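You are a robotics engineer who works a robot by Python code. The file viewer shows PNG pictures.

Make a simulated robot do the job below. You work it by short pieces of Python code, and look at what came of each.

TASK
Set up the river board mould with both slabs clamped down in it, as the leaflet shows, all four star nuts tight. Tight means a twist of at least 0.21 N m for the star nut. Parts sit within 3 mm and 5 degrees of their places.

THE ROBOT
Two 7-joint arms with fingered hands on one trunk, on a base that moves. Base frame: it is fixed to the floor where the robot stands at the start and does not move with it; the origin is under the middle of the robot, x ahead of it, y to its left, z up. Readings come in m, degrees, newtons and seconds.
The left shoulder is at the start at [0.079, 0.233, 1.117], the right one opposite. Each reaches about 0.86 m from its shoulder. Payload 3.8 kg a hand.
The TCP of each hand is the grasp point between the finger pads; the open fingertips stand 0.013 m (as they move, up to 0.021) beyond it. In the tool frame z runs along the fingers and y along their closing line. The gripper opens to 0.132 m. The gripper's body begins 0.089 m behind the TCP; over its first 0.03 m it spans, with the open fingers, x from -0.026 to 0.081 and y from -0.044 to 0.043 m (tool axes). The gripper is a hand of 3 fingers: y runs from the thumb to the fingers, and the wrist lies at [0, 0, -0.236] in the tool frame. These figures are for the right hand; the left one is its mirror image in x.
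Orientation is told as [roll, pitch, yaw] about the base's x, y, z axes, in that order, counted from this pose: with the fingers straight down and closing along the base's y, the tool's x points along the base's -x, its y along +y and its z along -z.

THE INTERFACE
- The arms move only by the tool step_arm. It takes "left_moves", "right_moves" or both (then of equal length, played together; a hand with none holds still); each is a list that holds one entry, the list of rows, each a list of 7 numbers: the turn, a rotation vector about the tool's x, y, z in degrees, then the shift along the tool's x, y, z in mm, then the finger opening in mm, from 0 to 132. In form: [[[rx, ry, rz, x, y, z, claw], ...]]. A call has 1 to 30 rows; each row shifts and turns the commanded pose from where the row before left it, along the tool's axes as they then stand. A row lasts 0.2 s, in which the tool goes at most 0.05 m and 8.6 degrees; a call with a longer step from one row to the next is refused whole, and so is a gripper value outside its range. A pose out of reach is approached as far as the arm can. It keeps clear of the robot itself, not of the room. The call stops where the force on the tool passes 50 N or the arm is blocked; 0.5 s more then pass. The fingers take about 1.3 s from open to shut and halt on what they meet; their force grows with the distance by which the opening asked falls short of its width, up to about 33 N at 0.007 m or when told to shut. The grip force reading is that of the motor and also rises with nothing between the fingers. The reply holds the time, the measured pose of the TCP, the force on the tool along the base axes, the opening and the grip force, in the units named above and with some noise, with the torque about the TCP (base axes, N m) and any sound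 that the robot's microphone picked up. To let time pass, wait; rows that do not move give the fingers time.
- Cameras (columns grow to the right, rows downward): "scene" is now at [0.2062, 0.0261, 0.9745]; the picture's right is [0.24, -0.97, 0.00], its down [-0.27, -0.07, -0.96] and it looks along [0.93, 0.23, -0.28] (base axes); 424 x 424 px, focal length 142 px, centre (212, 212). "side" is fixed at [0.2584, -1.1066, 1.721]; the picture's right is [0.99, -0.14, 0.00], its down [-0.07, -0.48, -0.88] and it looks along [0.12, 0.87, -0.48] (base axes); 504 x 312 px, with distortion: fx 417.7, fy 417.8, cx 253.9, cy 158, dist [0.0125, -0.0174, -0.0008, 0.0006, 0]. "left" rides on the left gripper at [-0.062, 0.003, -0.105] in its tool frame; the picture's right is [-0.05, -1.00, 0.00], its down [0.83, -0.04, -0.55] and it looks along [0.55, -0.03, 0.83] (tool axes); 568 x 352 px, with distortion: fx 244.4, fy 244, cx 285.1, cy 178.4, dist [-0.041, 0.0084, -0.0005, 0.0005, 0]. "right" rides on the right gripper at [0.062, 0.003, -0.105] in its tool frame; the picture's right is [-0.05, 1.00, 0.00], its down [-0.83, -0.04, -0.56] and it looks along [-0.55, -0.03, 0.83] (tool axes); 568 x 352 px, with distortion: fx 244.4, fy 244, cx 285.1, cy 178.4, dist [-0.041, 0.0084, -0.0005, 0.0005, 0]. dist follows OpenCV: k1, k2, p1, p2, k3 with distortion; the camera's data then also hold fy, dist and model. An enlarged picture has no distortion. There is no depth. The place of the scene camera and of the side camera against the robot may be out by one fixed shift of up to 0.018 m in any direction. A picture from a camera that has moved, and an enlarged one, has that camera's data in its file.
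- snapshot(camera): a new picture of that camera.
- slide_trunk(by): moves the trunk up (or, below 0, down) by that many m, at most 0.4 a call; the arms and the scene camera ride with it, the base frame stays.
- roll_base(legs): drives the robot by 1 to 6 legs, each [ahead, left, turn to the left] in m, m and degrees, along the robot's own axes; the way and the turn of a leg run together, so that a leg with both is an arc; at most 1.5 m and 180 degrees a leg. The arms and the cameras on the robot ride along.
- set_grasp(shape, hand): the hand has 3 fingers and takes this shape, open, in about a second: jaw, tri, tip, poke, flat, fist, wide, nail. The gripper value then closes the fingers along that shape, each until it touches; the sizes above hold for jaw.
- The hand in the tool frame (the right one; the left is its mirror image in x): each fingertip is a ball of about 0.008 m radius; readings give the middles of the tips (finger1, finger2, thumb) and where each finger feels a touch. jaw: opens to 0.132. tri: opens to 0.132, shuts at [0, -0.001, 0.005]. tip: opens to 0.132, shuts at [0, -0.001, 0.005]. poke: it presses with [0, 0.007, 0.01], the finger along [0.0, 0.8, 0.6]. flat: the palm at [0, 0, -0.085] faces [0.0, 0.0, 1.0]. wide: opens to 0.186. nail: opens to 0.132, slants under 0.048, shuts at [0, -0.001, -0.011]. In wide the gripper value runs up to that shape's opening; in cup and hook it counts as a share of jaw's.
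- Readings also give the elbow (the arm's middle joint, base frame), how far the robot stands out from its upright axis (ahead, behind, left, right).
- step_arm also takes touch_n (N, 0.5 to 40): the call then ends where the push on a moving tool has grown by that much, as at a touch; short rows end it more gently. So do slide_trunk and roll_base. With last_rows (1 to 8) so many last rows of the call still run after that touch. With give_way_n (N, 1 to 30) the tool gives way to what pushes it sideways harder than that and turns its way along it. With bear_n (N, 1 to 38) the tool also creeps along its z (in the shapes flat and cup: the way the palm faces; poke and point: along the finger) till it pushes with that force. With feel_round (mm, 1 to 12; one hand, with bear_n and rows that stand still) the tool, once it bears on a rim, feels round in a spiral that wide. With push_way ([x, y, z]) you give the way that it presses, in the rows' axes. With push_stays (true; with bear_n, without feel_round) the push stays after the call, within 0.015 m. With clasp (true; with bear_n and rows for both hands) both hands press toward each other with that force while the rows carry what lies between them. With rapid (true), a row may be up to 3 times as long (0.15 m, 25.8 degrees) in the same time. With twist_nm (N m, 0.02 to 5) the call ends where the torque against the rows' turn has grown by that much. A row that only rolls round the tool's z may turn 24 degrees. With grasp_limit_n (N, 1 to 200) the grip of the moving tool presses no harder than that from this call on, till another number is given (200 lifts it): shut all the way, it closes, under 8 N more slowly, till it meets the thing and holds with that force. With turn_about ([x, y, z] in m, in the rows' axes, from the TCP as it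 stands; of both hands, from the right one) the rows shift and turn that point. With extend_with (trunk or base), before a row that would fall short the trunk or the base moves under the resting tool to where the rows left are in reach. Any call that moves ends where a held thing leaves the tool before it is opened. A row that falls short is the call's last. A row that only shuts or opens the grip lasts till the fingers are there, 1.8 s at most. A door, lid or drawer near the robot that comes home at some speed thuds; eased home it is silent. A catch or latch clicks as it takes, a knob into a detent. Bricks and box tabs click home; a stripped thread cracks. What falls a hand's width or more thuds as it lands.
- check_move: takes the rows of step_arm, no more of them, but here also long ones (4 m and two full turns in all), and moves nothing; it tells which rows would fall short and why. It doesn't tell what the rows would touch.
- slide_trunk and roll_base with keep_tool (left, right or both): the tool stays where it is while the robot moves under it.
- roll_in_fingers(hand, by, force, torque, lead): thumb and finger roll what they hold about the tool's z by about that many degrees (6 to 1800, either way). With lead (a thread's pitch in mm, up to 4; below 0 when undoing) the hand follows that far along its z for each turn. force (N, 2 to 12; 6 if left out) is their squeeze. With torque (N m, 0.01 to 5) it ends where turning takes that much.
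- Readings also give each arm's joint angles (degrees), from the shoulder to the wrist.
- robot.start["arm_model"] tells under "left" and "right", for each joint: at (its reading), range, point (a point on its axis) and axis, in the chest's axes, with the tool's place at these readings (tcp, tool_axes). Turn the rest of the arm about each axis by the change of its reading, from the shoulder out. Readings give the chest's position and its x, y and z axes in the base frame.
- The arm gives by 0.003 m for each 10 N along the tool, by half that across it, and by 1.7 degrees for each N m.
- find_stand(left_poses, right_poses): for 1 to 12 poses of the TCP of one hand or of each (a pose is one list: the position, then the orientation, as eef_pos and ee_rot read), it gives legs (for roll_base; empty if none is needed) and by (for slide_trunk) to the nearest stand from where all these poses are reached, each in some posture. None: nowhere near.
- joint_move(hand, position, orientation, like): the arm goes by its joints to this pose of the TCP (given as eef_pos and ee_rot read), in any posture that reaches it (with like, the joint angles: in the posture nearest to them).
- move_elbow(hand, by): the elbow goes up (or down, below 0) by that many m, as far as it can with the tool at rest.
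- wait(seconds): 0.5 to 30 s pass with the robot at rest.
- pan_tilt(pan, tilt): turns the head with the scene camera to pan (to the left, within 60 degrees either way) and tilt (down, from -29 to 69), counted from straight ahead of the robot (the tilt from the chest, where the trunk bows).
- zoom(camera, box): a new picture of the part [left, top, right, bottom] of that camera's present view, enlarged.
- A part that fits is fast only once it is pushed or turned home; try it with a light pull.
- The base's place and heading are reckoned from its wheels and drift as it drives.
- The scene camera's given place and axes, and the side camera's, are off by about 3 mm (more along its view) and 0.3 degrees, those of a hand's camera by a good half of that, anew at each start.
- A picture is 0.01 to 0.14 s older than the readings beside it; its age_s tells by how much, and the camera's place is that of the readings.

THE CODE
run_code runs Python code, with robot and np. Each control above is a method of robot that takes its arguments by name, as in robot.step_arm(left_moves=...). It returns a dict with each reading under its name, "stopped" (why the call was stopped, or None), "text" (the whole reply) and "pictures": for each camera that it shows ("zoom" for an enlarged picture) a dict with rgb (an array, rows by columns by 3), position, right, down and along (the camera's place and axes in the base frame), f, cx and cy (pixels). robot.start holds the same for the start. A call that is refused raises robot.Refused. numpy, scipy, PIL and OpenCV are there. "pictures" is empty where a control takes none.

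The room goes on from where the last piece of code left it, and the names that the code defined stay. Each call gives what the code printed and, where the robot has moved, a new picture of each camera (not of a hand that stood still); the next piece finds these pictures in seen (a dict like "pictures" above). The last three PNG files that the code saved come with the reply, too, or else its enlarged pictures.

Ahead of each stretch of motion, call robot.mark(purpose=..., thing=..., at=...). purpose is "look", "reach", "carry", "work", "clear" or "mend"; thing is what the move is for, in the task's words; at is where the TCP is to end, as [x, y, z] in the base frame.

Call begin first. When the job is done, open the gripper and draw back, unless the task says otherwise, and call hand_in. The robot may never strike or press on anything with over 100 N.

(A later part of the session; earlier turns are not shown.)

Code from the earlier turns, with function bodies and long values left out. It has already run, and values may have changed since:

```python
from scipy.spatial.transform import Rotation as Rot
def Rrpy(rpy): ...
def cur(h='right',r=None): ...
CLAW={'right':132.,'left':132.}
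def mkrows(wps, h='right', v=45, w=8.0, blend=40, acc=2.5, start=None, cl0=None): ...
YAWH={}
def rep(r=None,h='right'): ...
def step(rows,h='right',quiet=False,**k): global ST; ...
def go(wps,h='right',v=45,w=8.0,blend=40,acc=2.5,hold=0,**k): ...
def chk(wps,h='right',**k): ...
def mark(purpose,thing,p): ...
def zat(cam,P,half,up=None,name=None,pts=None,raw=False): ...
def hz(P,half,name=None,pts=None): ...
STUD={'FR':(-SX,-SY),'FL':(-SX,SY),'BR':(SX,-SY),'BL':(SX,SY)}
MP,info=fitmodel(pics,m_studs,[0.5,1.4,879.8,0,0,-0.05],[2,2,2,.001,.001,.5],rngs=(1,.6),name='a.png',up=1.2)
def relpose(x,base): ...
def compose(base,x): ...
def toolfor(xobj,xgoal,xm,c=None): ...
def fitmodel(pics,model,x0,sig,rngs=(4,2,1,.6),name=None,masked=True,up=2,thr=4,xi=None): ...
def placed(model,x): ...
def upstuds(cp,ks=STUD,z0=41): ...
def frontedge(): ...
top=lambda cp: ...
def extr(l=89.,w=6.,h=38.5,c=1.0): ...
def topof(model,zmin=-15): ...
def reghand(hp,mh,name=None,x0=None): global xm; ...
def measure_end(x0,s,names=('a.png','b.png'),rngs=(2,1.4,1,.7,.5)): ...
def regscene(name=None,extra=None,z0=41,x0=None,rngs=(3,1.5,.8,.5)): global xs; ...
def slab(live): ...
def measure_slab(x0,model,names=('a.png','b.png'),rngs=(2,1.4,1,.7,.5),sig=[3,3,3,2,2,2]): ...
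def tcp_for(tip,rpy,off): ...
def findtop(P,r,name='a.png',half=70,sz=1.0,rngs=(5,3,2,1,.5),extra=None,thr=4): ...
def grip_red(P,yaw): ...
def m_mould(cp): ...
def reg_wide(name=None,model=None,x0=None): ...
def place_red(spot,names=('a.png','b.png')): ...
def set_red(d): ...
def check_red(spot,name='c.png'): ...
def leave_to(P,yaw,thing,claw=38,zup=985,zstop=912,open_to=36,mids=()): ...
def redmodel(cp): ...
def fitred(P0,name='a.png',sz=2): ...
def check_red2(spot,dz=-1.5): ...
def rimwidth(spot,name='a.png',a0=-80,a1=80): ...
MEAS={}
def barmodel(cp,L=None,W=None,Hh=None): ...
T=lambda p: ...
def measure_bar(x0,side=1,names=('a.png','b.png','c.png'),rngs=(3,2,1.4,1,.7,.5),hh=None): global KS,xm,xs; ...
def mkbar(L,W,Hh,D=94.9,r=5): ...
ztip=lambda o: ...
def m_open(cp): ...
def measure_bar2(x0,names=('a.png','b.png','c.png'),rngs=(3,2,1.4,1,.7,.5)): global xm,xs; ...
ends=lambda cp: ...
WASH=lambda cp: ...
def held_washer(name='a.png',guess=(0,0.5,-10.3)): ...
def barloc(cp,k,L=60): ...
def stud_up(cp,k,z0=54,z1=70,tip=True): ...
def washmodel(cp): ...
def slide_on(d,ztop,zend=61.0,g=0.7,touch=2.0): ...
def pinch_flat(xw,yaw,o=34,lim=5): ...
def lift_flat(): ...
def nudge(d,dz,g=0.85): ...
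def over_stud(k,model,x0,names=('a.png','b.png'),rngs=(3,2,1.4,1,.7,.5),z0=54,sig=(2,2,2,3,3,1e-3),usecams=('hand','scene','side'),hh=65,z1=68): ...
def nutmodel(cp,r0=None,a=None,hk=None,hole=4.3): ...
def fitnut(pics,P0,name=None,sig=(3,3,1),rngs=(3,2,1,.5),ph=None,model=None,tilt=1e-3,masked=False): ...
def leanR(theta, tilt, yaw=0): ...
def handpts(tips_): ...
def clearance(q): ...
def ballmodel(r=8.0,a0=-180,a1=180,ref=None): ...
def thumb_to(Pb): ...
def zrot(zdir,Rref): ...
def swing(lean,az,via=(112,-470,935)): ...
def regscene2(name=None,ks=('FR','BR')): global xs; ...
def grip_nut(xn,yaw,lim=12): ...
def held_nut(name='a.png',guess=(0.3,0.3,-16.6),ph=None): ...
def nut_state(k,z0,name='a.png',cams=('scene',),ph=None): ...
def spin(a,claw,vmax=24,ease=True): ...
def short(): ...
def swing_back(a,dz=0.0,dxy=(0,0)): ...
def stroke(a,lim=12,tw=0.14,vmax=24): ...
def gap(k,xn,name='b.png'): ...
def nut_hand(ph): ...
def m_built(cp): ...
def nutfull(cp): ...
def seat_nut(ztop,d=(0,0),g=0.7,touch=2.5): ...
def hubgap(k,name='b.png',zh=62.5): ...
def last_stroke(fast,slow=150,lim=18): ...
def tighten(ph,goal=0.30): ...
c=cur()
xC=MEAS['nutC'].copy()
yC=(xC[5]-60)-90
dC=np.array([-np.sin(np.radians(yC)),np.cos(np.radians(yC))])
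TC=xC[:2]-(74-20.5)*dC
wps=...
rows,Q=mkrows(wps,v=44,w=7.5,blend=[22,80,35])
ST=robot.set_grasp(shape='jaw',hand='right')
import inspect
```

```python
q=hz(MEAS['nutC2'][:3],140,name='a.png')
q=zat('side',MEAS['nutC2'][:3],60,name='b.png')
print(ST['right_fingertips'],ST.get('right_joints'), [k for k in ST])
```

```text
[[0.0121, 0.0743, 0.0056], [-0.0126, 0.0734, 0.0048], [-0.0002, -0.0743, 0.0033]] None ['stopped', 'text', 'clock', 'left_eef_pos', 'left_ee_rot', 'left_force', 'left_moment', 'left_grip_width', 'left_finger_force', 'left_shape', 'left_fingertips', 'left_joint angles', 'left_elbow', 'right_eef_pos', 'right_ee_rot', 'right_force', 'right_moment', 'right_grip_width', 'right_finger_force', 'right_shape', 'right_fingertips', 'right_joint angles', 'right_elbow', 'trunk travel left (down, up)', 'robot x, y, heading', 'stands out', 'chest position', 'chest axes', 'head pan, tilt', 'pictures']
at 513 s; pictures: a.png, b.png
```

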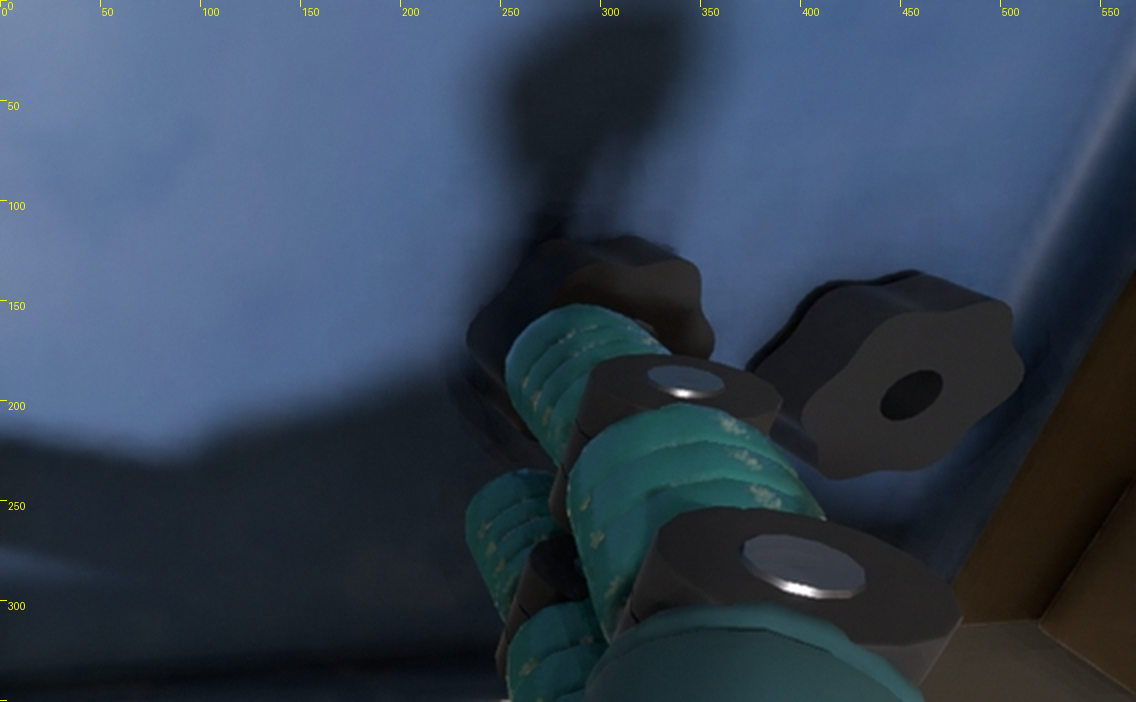

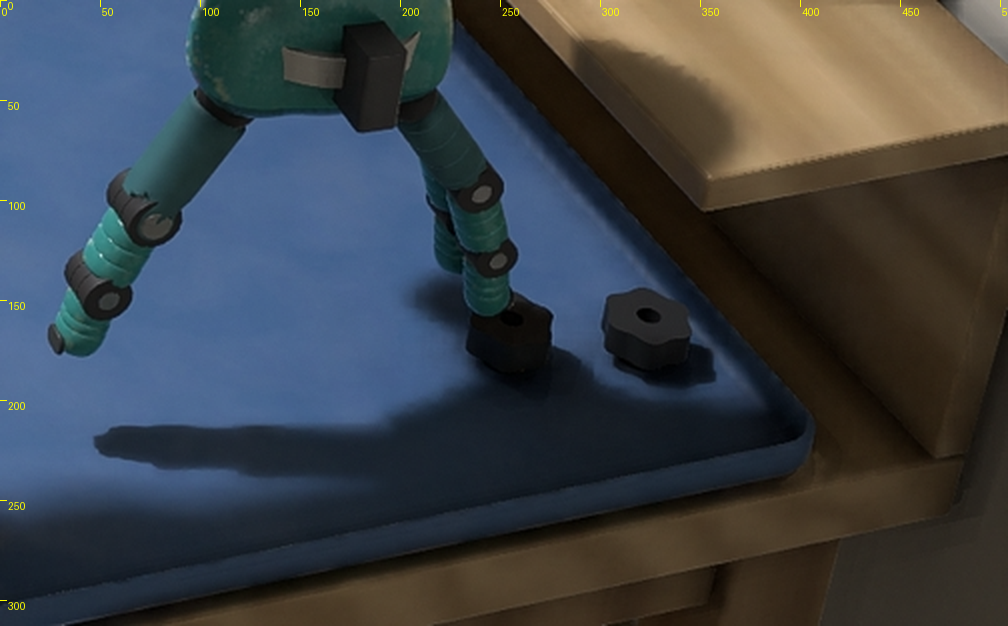

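```python
nC=MEAS['nutC2'][:3]; tC=nC[:2]-(74-21.3)*np.array(dC[:2]); print(tC)
for z in (905,899,890,880): print(z,clearance(np.array([*tC,z,0,0,yC])))
wps=[[tC[0]-14,tC[1]+0.6,899.5,0,0,yC,132],[*tC,898.5,0,0,yC,132]]
mark("reach","star nut",[*tC,881])
go(wps,v=12,blend=12,acc=1.5)
q=hz(nC+[15,0,0],110,name='a.png'); q=zat('side',nC+[15,0,0],30,name='b.png')
```

```text
[ 139.8163 -619.5024]
905 (np.float64(7.7), np.float64(995.0))
899 (np.float64(7.7), np.float64(989.0))
890 (np.float64(7.7), np.float64(980.0))
880 (np.float64(7.7), np.float64(970.0))
t 514.3 pose [ 140.3 -618.7  898.     0.    -0.2  -92.7] F [-0.8  0.7  0.7] M [-0.01, 0.0, 0.01] w 0.1313 gf 0.2 q [ 82.  78. -81.  38. 108. -81. -10.] elb [-141. -529. 1174.] stop None ["right joints allow a turn about the tool's z of: [180.0, -160.0]"] []
at 514 s; pictures: scene, right, side, a.png, b.png
```

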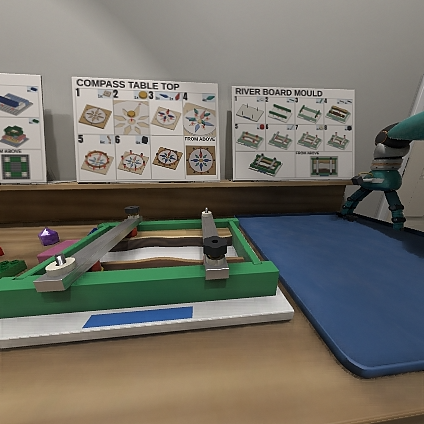

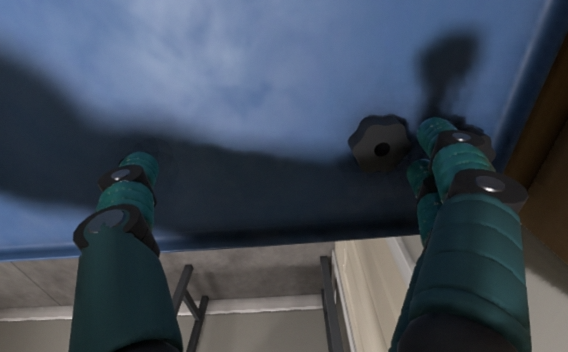

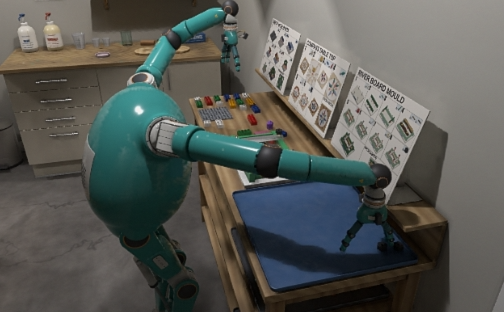

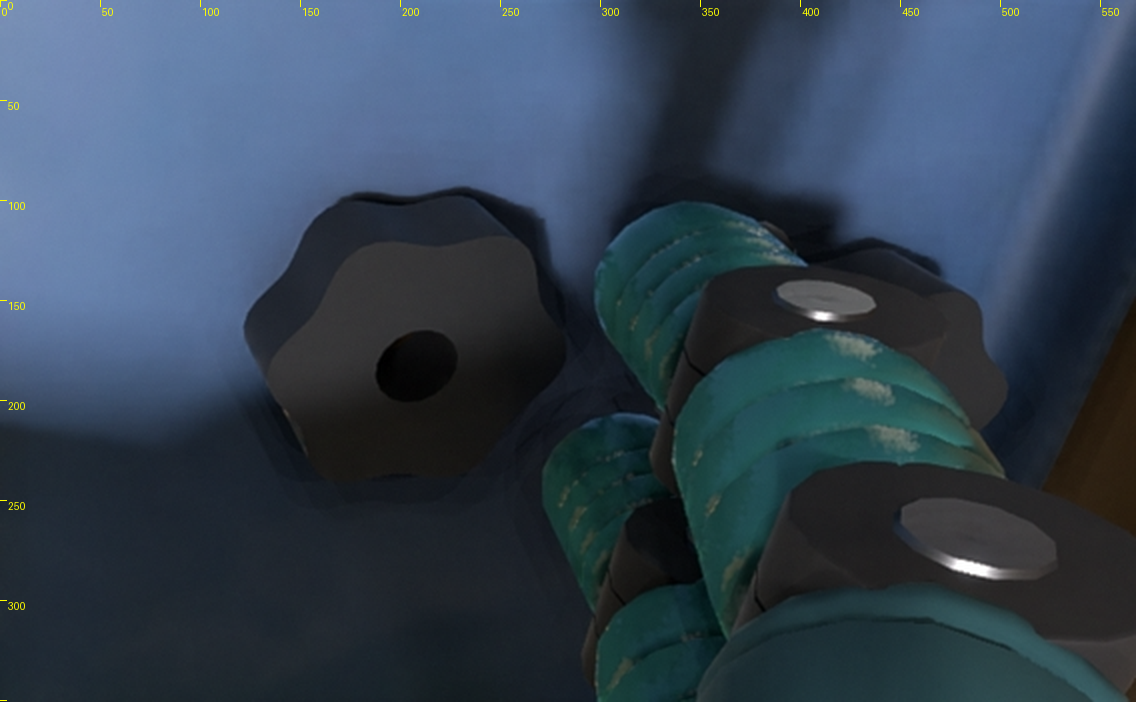

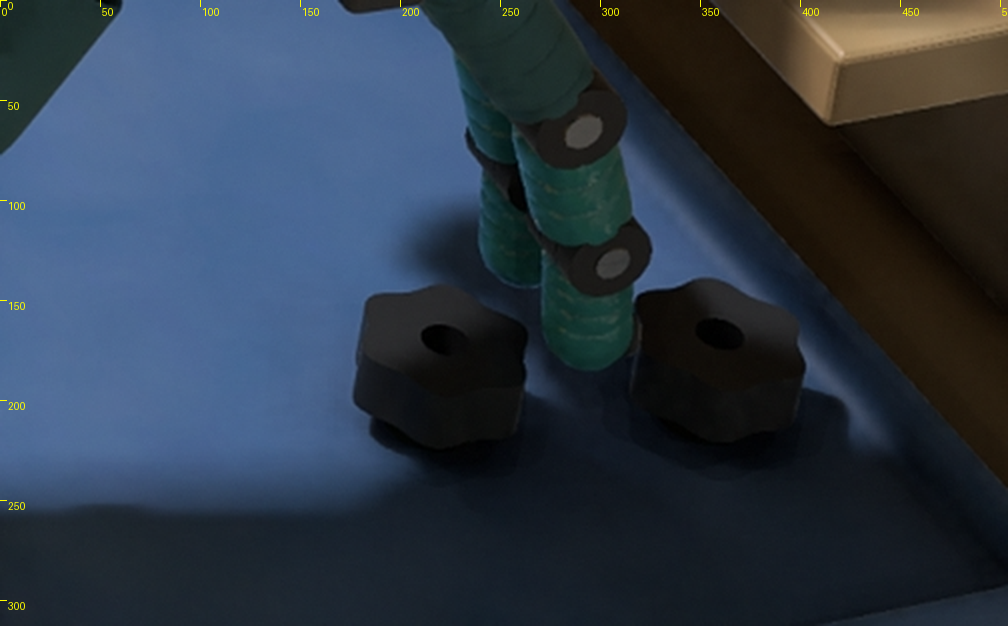

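```python
xn,info=fitnut([hz(nC,75)],nC,ph=57.5,sig=(4,4,1),rngs=(3,2,1,.5),masked=True,name='a.png'); c=cur(); Rm=Rrpy(c[3:])
print(xn.round(2),info,'in tool',(Rm.T@(xn[:3]-c[:3])).round(2), ST['right_fingertips'])
for t in ST['right_fingertips']:
    P=c[:3]+Rm@(np.array(t)*1000); print(P.round(1),np.linalg.norm(P[:2]-xn[:2]).round(1),np.linalg.norm(P[:2]-(MEAS['nutD2'][:2]+xn[:2]-nC[:2])).round(1))
```

```text
[ 192.56 -621.42  882.93   -0.      0.     57.36] (151, 0.93, 0.19) in tool [-0.18 52.38 15.07] [[0.0121, 0.0743, 0.0056], [-0.0126, 0.0734, 0.0048], [-0.0002, -0.0743, 0.0033]]
[ 215.  -610.2  892.4] 25.1 35.0
[ 213.  -634.8  893.2] 24.4 28.8
[  66.  -615.4  894.7] 126.7 176.6
at 514 s; pictures: a.png
```

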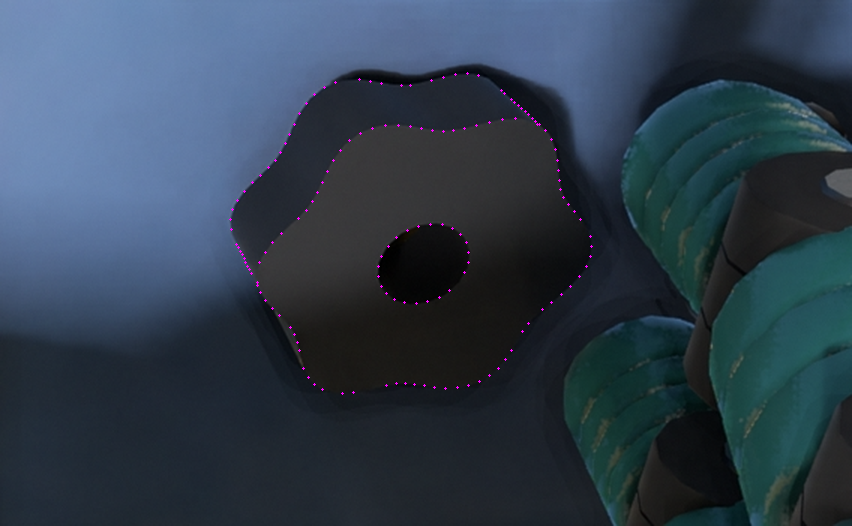

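```python
c=cur(); t=c.copy(); t[2]=881.8; t[3:5]=0
rows,_=mkrows([t],v=4.5,acc=1.2); step(rows,touch_n=3)
if not ST['stopped']:
    mark("work","star nut",t[:3])
    step([[0,0,0,0,0,0,w] for w in (126,119,111,103,95)],grasp_limit_n=12)
print(ST['right_fingertips'])
q=hz(nC+[-10,0,0],110,name='a.png'); q=zat('side',nC+[0,0,0],30,name='b.png')
```

```text
t 515.7 pose [ 140.9 -621.1  879.7    0.1    0.4  -92.7] F [ 0.  -0.6 -0.3] M [0.01, -0.02, 0.0] w 0.1314 gf 0.0 q [ 80.  77. -81.  37. 108. -79. -11.] elb [-138. -526. 1159.] stop None ["right joints allow a turn about the tool's z of: [180.0, -160.0]"] []
t 517.8 pose [ 141.  -621.   879.6    0.1    0.4  -92.7] F [ 0.4 -0.7  0. ] M [-0.02, -0.02, 0.04] w 0.0822 gf 11.8 q [ 80.  77. -81.  37. 108. -79. -11.] elb [-139. -525. 1162.] stop stopped in row 5 (right hand): the held thing left the tool; the commanded pose is now the measured one ["right joints allow a turn about the tool's z of: [180.0, -160.0]", 'stopped in row 5 (right hand): the held thing left the tool; the commanded pose is now the measured one'] []
[[0.0121, 0.0459, 0.0057], [-0.0122, 0.046, 0.0067], [-0.0001, -0.0428, 0.0051]]
at 518 s; pictures: scene, right, side, a.png, b.png
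```

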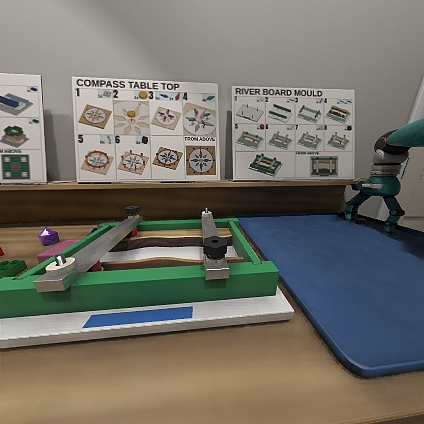

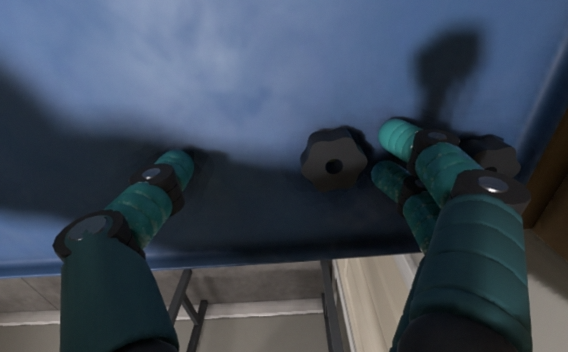

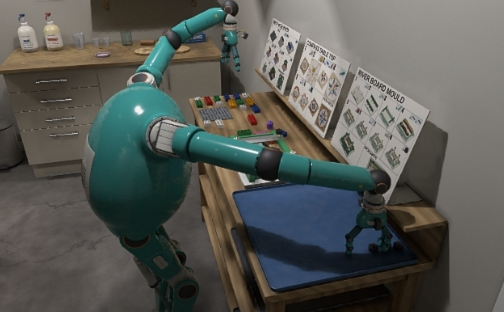

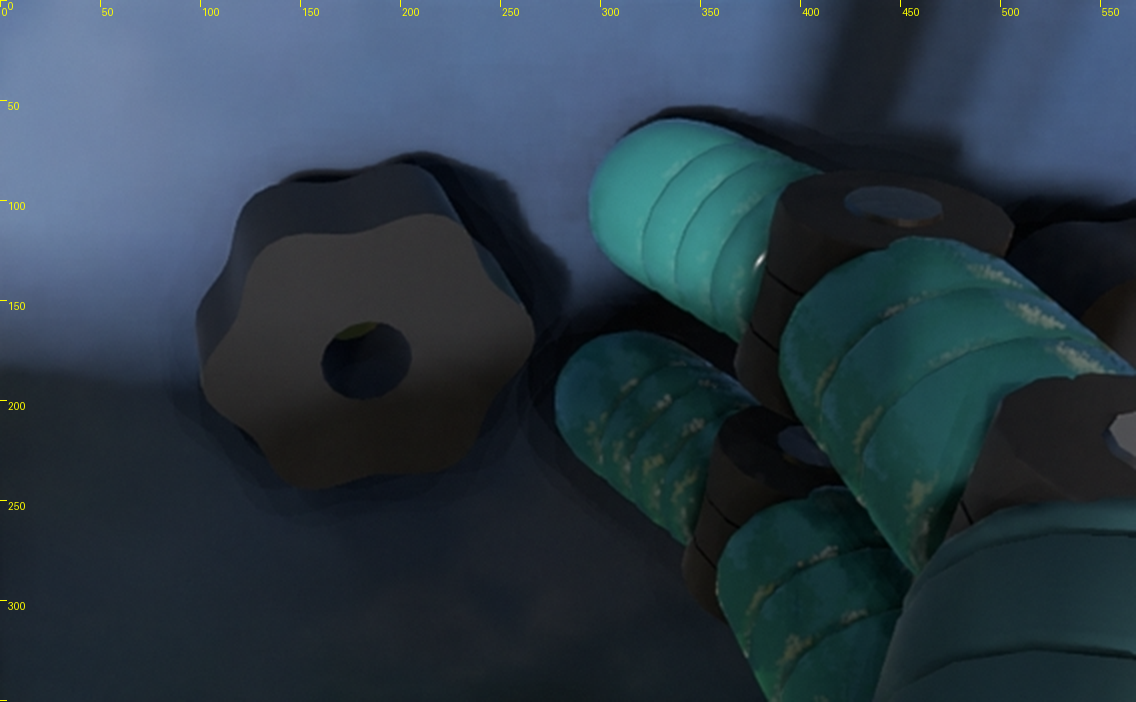

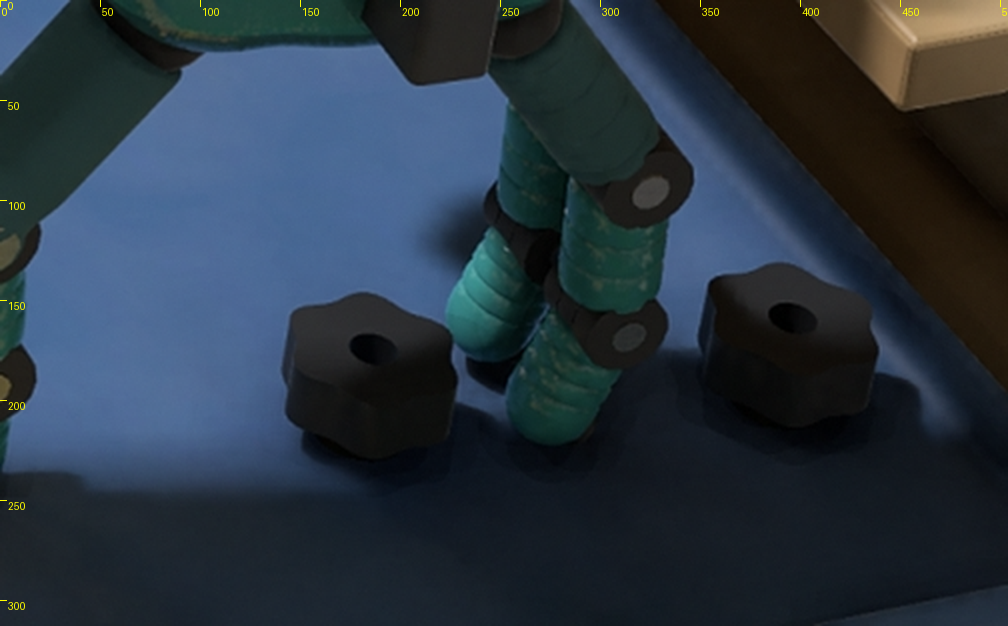

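```python
g=nC+[-30,0,0]
xn,info=fitnut([hz(g,85)],g,ph=57.5,sig=(5,5,1),rngs=(6,4,3,2,1,.5),masked=True,name='a.png'); c=cur(); Rm=Rrpy(c[3:])
print(xn.round(2),info,'in tool',(Rm.T@(xn[:3]-c[:3])).round(2), ST['right_fingertips'], CLAW); print(ST['text'])
for t in ST['right_fingertips']:
    P=c[:3]+Rm@(np.array(t)*1000); print(P.round(1),np.linalg.norm(P[:2]-xn[:2]).round(1))
```

```text
[ 164.64 -621.65  881.19   -0.     -0.     64.53] (154, 0.98, 0.2) in tool [ 0.51 23.61 -1.55] [[0.0121, 0.0459, 0.0057], [-0.0122, 0.046, 0.0067], [-0.0001, -0.0428, 0.0051]] {'right': 95, 'left': 132.0}
clock: 517.8
left_eef_pos: [0.4005, 0.745, 1.1966]
left_ee_rot: [0.0, 0.0, 17.6]
left_force: [0.5, 0.6, -0.2]
left_mean force: [-0.1, 0.28, 0.08]
left_moment: [0.01, 0.01, 0.03]
left_grip_width: 0.132
left_finger_force: 0.0
left_shape: jaw
left_fingertips: [[-0.0113, 0.0738, 0.0053], [0.0123, 0.0745, 0.0052], [0.0003, -0.0751, 0.0042]]
left_joint angles: [117.4, 79.6, -67.8, 83.4, -70.8, 115.4, -54.2]
left_elbow: [0.1402, 0.7999, 1.2945]
right_eef_pos: [0.7271, -0.1745, 0.8796]
right_ee_rot: [0.1, 0.4, -84.9]
right_force: [0.5, -0.6, 0.0]
right_mean force: [-0.14, 0.04, 0.43]
right_moment: [-0.02, -0.02, 0.04]
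right_grip_width: 0.0822
right_finger_force: 11.8
right_shape: jaw
right_fingertips: [[0.0121, 0.0459, 0.0057], [-0.0122, 0.046, 0.0067], [-0.0001, -0.0428, 0.0051]]
right_joint angles: [80.1, 76.6, -80.7, 36.9, 108.5, -79.4, -11.0]
right_elbow: [0.4369, -0.1172, 1.1624]
right joints allow a turn about the tool's z of: [180.0, -160.0]
trunk travel left (down, up): [-0.451, 0.031]
robot x, y, heading: [0.053, 0.2856, 17.6]
stands out: [0.577, 0.28, 0.535, 0.688]
chest position: [0.0608, 0.2851, 1.1561]
chest axes: [[0.9218, 0.2902, -0.2572], [-0.3002, 0.9539, 0.0], [0.2453, 0.0772, 0.9664]]
head pan, tilt: [-15.0, 16.3]
stopped in row 5 (right hand): the held thing left the tool; the commanded pose is now the measured one
[ 187.5 -611.1  874.1] 25.2
[ 186.4 -635.4  872.9] 25.7
[  98.3 -619.   874.4] 66.4
at 518 s; pictures: a.png
```

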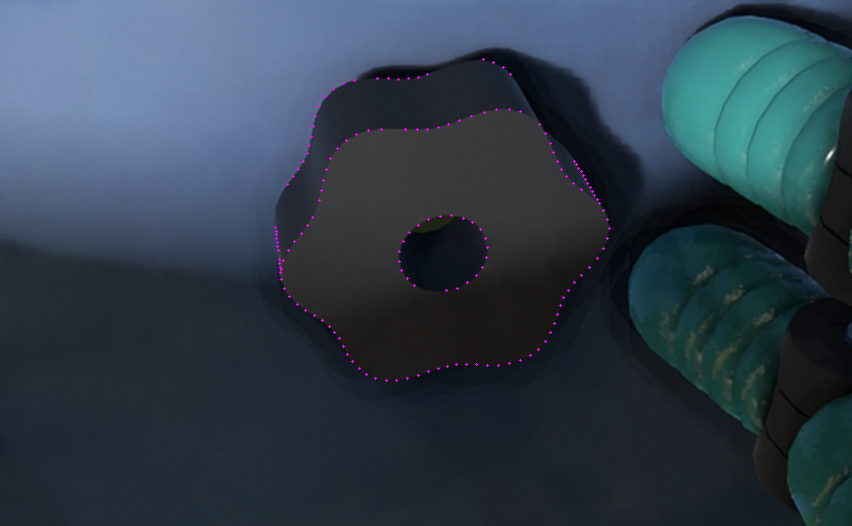

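```python
rows=[[0,0,0,0.3,0,-0.9,76]]+[[0,0,0,0,0,0,w] for w in (69,62,55,48)]
step(rows); print(ST['right_fingertips'])
c=cur(); Rm=Rrpy(c[3:]); g=c[:3]+Rm@[0,ST['right_fingertips'][0][1]*1000-21,0]; g[2]=881.4
xn,info=fitnut([hz(g,85)],g,ph=60,sig=(5,5,1),rngs=(6,4,3,2,1,.5),masked=True,name='a.png')
print(xn.round(2),info,'in tool',(Rm.T@(xn[:3]-c[:3])).round(2))
```

```text
t 521.7 pose [ 140.9 -621.1  879.7    0.1    0.4  -92.7] F [ 0.3 -0.5 -0.2] M [0.01, -0.01, 0.07] w 0.0487 gf 0.0 q [ 80.  77. -81.  37. 108. -79. -11.] elb [-139. -525. 1162.] stop None ["right joints allow a turn about the tool's z of: [180.0, -160.0]"] []
[[0.0125, 0.0326, 0.005], [-0.0117, 0.0323, 0.005], [0.0009, -0.0325, 0.0037]]
[ 151.01 -620.64  881.25   -0.     -0.     65.96] (137, 0.93, 0.22) in tool [ 0.96 10.05 -1.52]
at 522 s; pictures: scene, right, side, a.png
```

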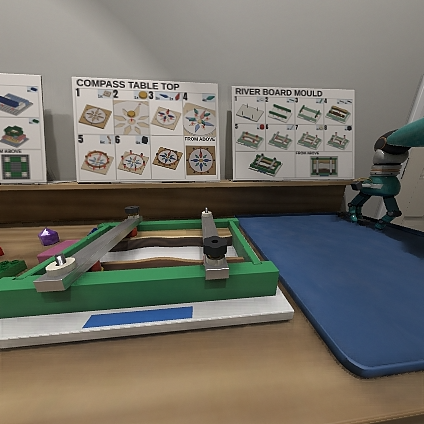

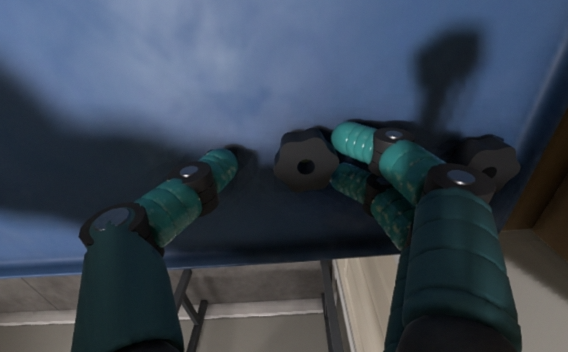

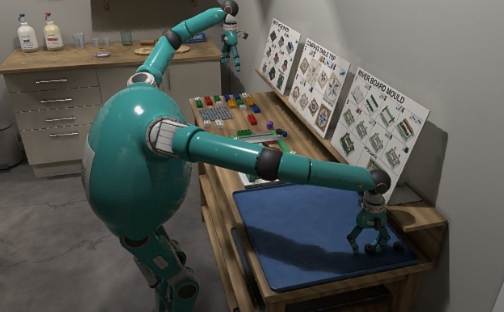

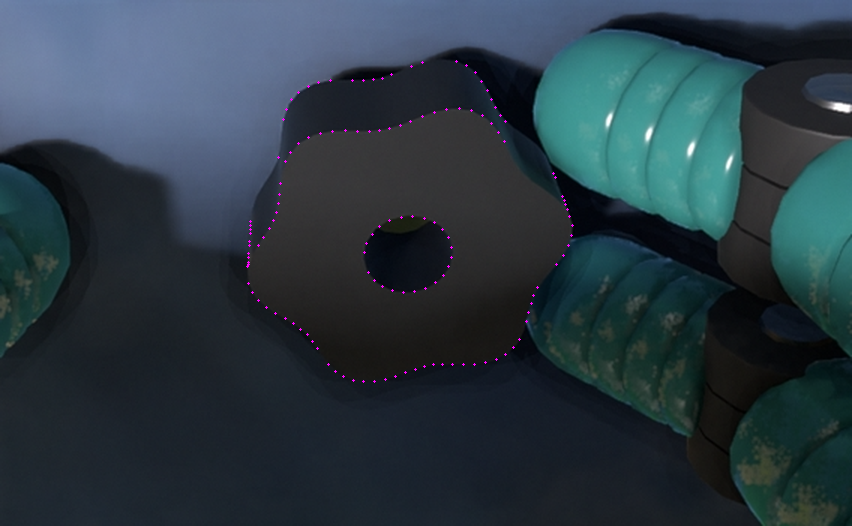

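```python
mark("reach","star nut",cur()[:3])
step([[0,0,0,0,0,0,w] for w in (42,36,0,0,0)],grasp_limit_n=12); print(ST['right_fingertips'], [ (k,ST[k]) for k in ST if 'touch' in k])
xn,info=held_nut(guess=(0.5,-1,-1.5),ph=62)
```

```text
t 524.1 pose [ 141.1 -620.9  880.     0.1    0.4  -92.7] F [-0.2 -0.3 -0.2] M [-0.02, 0.04, -0.02] w 0.0226 gf 12.3 q [ 80.  77. -81.  37. 108. -79. -11.] elb [-139. -525. 1162.] stop None ["right joints allow a turn about the tool's z of: [180.0, -160.0]"] [('right_touch', [[0.0089, 0.0153, 0.0055], [-0.0078, 0.015, 0.0051], [0.0002, -0.0117, 0.0037]])]
[[0.0122, 0.0197, 0.0053], [-0.0121, 0.0186, 0.0056], [-0.0002, -0.0186, 0.0043]] [('right_touch', [[0.0089, 0.0153, 0.0055], [-0.0078, 0.015, 0.0051], [0.0002, -0.0117, 0.0037]])]
nut [ 142.93 -620.31  882.      0.98   -0.34   68.77] (120, 1.0, 0.2) in tool [ 0.71  1.85 -1.99]
at 524 s; pictures: scene, right, side, a.png
```

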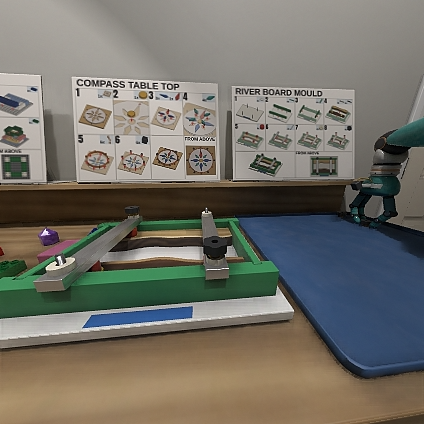

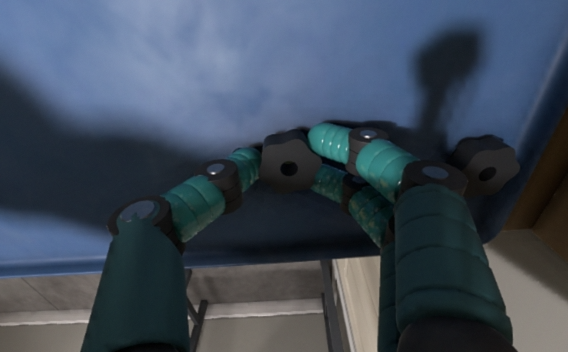

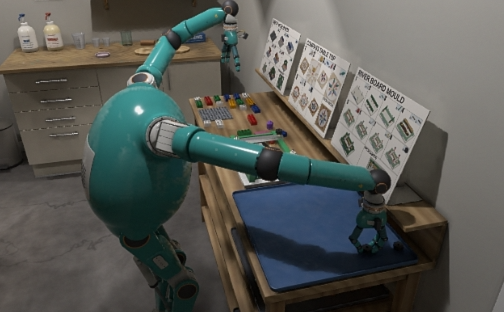

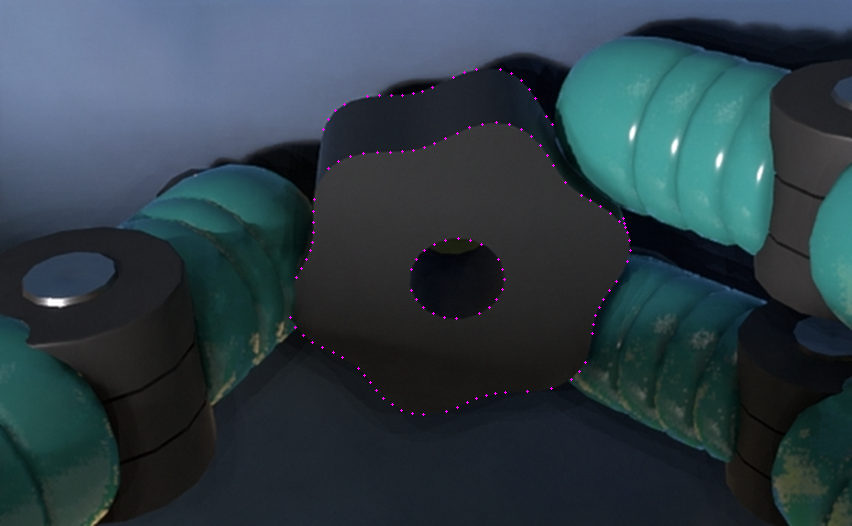

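```python
print(STUD)
k='BR'; OFF=np.array([0.71,1.85,-1.99]); Y0=125
Ps=compose(MP,np.array([*STUD[k],100.5,0,0,0]))[:3]; tH=Ps-Rrpy([0,0,Y0])@OFF; print(tH)
c=cur()
wps=[[c[0]-4,c[1],c[2]+22,0,0,c[5],0],[70,-560,960,0,0,-70,0],[70,-250,1015,0,0,70,0],[tH[0],tH[1],1012,0,0,Y0,0],[*tH,0,0,Y0,0]]
rows,Q=mkrows(wps,v=45,w=8.3,blend=[15,60,60,25]); print(len(rows)); print([clearance(q[:6])[0] for q in Q])
def coarse(Q,ids):
    out=[]
    for a,b in zip(ids[:-1],ids[1:]):
        A,B=Q[a],Q[b]; Ra,Rb=Rrpy(A[3:6]),Rrpy(B[3:6])
        out.append([float(x) for x in np.r_[Rot.from_matrix(Ra.T@Rb).as_rotvec(degrees=True),Ra.T@(B[:3]-A[:3]),np.clip(B[6],0,132)]])
    return out
ids=list(range(0,len(Q)-1,2))+[len(Q)-1]
cr=coarse(Q,ids)+[[0,0,51,0,0,0,0]]*6
print(len(cr),robot.check_move(right_moves=[cr])['text'][:1200])
```

```text
{'FR': (-94.95, -89.85), 'FL': (-94.95, 89.85), 'BR': (94.95, -89.85), 'BL': (94.95, 89.85)}
[ 96.6217 -86.7926 978.1472]
30
[np.float64(6.9), np.float64(8.3), np.float64(19.1), np.float64(43.0), np.float64(58.0), np.float64(65.7), np.float64(70.2), np.float64(73.0), np.float64(75.1), np.float64(77.1), np.float64(78.0), np.float64(77.1), np.float64(77.1), np.float64(78.0), np.float64(77.1), np.float64(77.1), np.float64(77.9), np.float64(77.1), np.float64(75.0), np.float64(73.3), np.float64(72.1), np.float64(71.5), np.float64(71.2), np.float64(70.8), np.float64(67.6), np.float64(64.0), np.float64(57.4), np.float64(51.9), np.float64(42.1), np.float64(38.2), np.float64(38.2)]
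21 every row is in reach
right fingertips at the last pose, as now bent (base frame): [[0.624, 0.331, 0.974], [0.6, 0.329, 0.974], [0.607, 0.368, 0.975]]
at 524 s; pictures: scene, side
```

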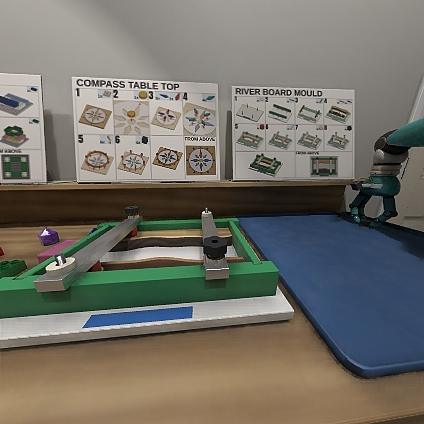

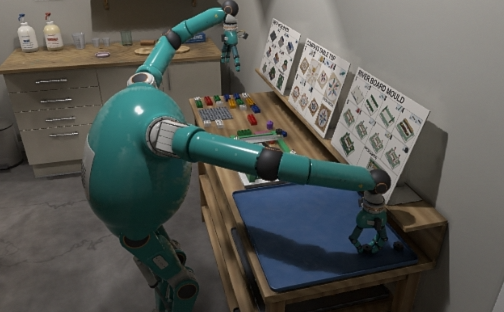

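```python
wps[0][0]=c[0]-8
mark("carry","star nut",tH-[0,0,16])
go(wps,v=45,w=8.3,blend=[15,60,60,25])
xn,info=held_nut('c.png',guess=OFF,ph=cur()[5]+90+11.5)
x0=relpose(xn,MP+[0.5,0.7,1.5,0,0,0]); print(x0.round(2))
x,d=over_stud(k,nutfull,x0,sig=(2,2,2,1,1,5),hh=85)
```

```text
t 530.7 pose [ 95.4 -85.7 979.2  -0.4   0.  125. ] F [-0.2 -0.4 -0.4] M [0.01, 0.03, 0.02] w 0.0227 gf 11.8 q [ 102.   45.  -71.   79.   94.  -93. -149.] elb [ -55. -345. 1195.] stop None ["right joints allow a turn about the tool's z of: [320.0, -20.0]"] [('right_touch', [[0.0085, 0.0155, 0.0048], [-0.0073, 0.0151, 0.0052], [-0.0001, -0.0116, 0.0036]])]
nut [ 94.34 -87.34 981.15  -0.8    1.2  226.71] (123, 0.99, 0.21) in tool [ 0.76  1.76 -1.97]
[  93.28  -89.46  100.02   -0.8     1.2  -133.26]
hand [0.87 2.3  2.17 0.01 0.05 0.06] (588, 0.9, 0.27)
part [  92.91  -91.44  100.07   -0.51    0.87 -133.23] (247, 0.79, 0.35) to go [2.04 1.59]
at 531 s; pictures: scene, right, side, c.png, b.png, a.png
```

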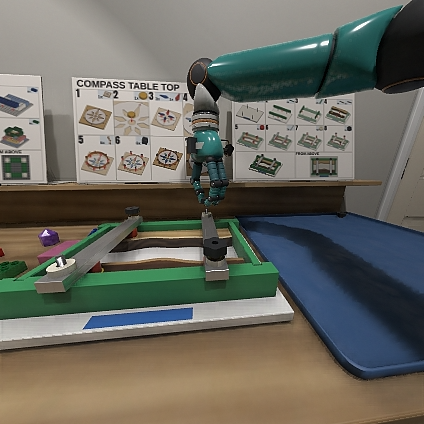

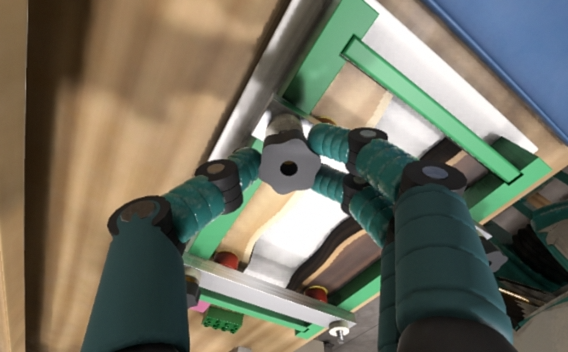

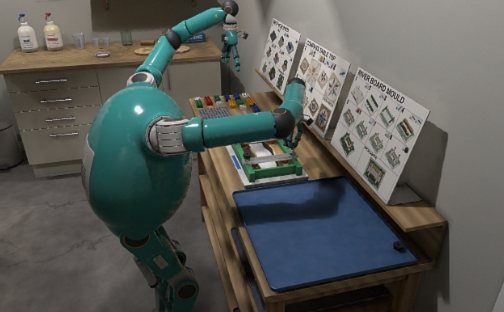

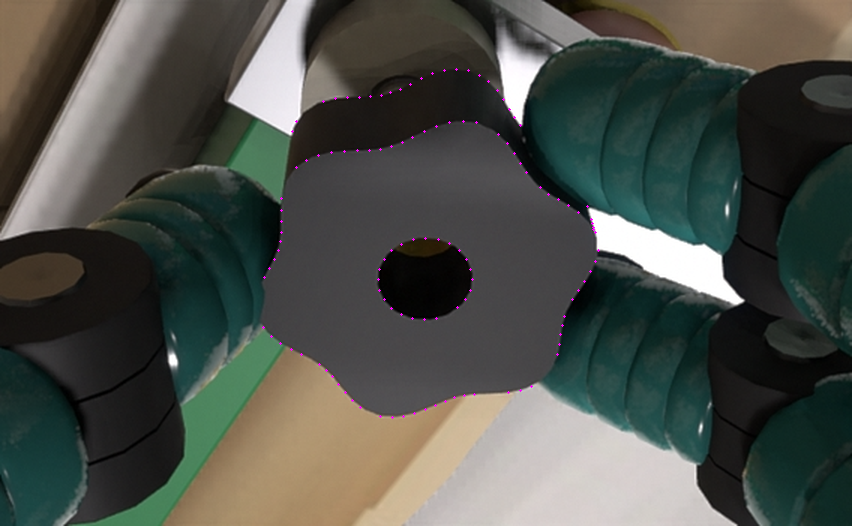

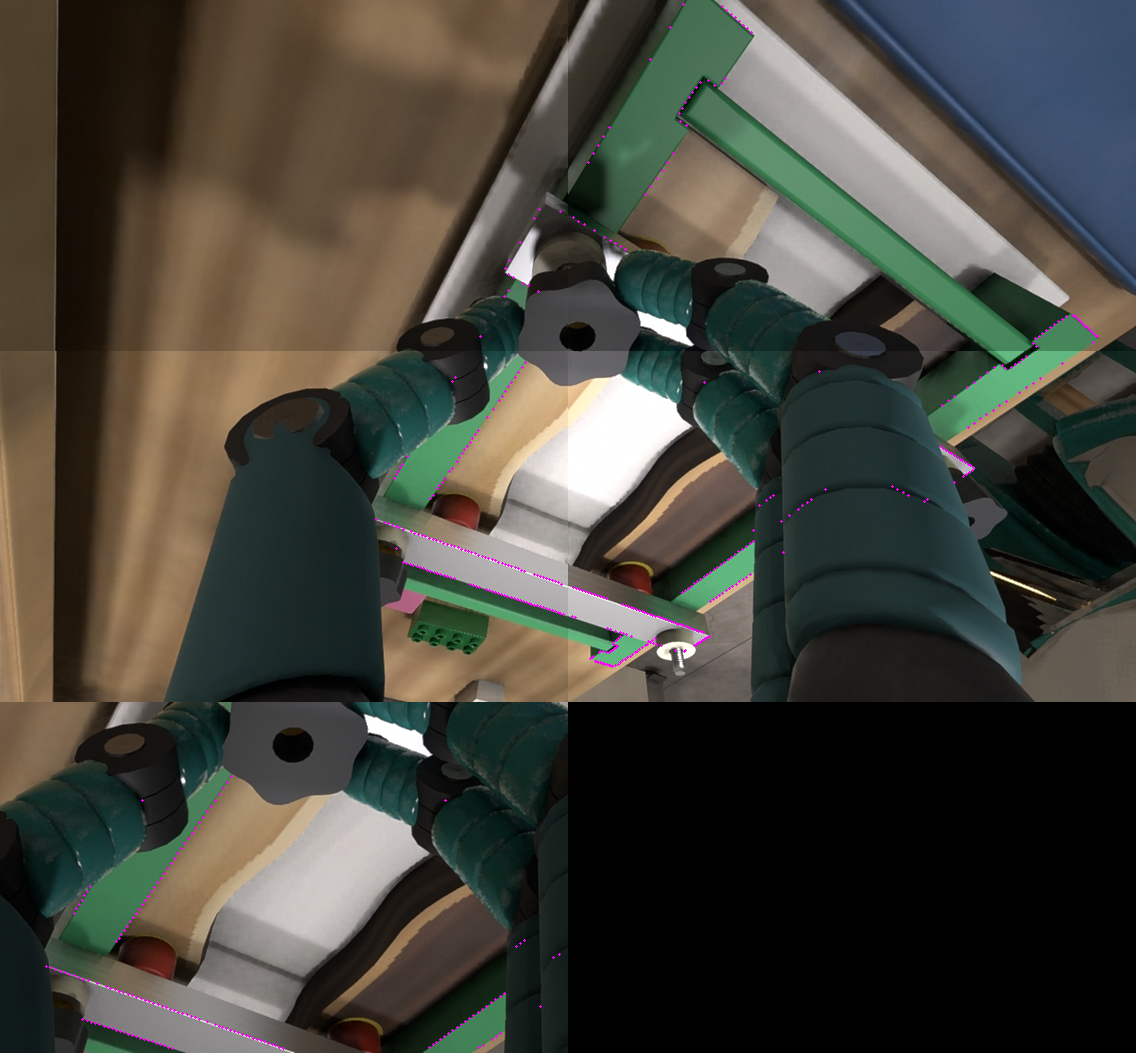

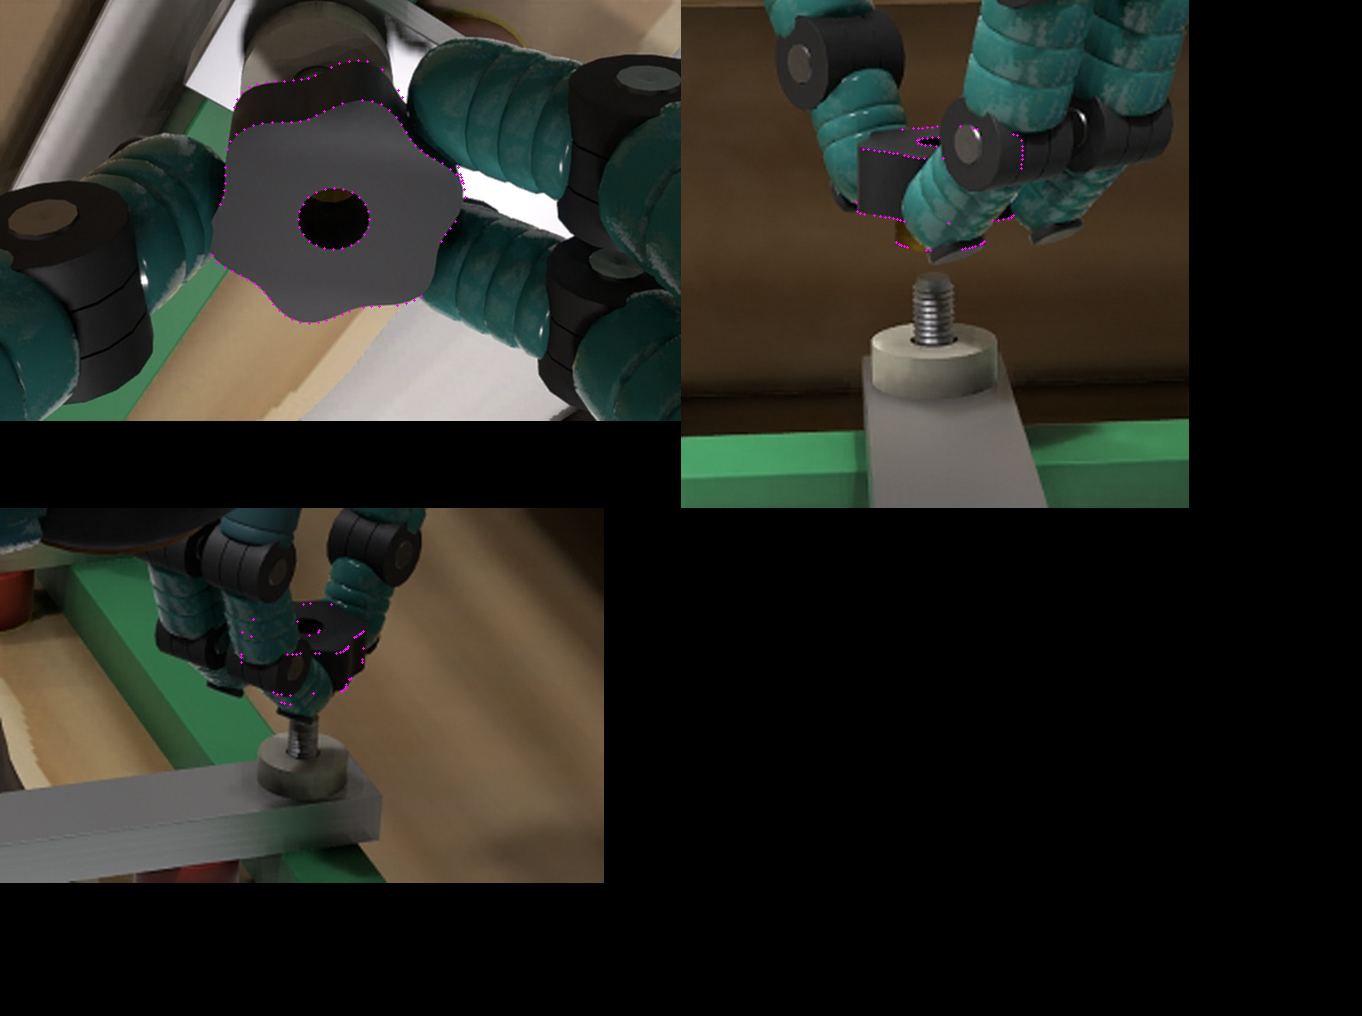

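```python
c0=cur(); nudge(d,-4.5,.9); c1=cur()
x0=x+np.r_[c1[:3]-c0[:3],0,0,0]
x,d=over_stud(k,nutfull,x0,sig=(2,2,2,1,1,5),hh=85,names=('a.png',None))
```

```text
t 531.8 pose [ 98.6 -85.5 975.8  -0.3   0.  125. ] F [ 0.   0.9 -1.1] M [-0.01, 0.0, 0.04] w 0.0227 gf 12.0 q [ 101.   44.  -71.   78.   93.  -93. -150.] elb [ -52. -343. 1195.] stop None ["right joints allow a turn about the tool's z of: [320.0, -20.0]"] [('right_touch', [[0.0092, 0.0146, 0.0059], [-0.0081, 0.0154, 0.0052], [-0.0005, -0.0122, 0.0042]])]
hand [1.94 1.08 2.2  0.02 0.05 0.11] (577, 0.88, 0.33)
part [  95.05  -90.15   96.71   -0.46    0.89 -133.1 ] (236, 0.82, 0.37) to go [-0.1  0.3]
at 532 s; pictures: scene, right, side, a.png
```

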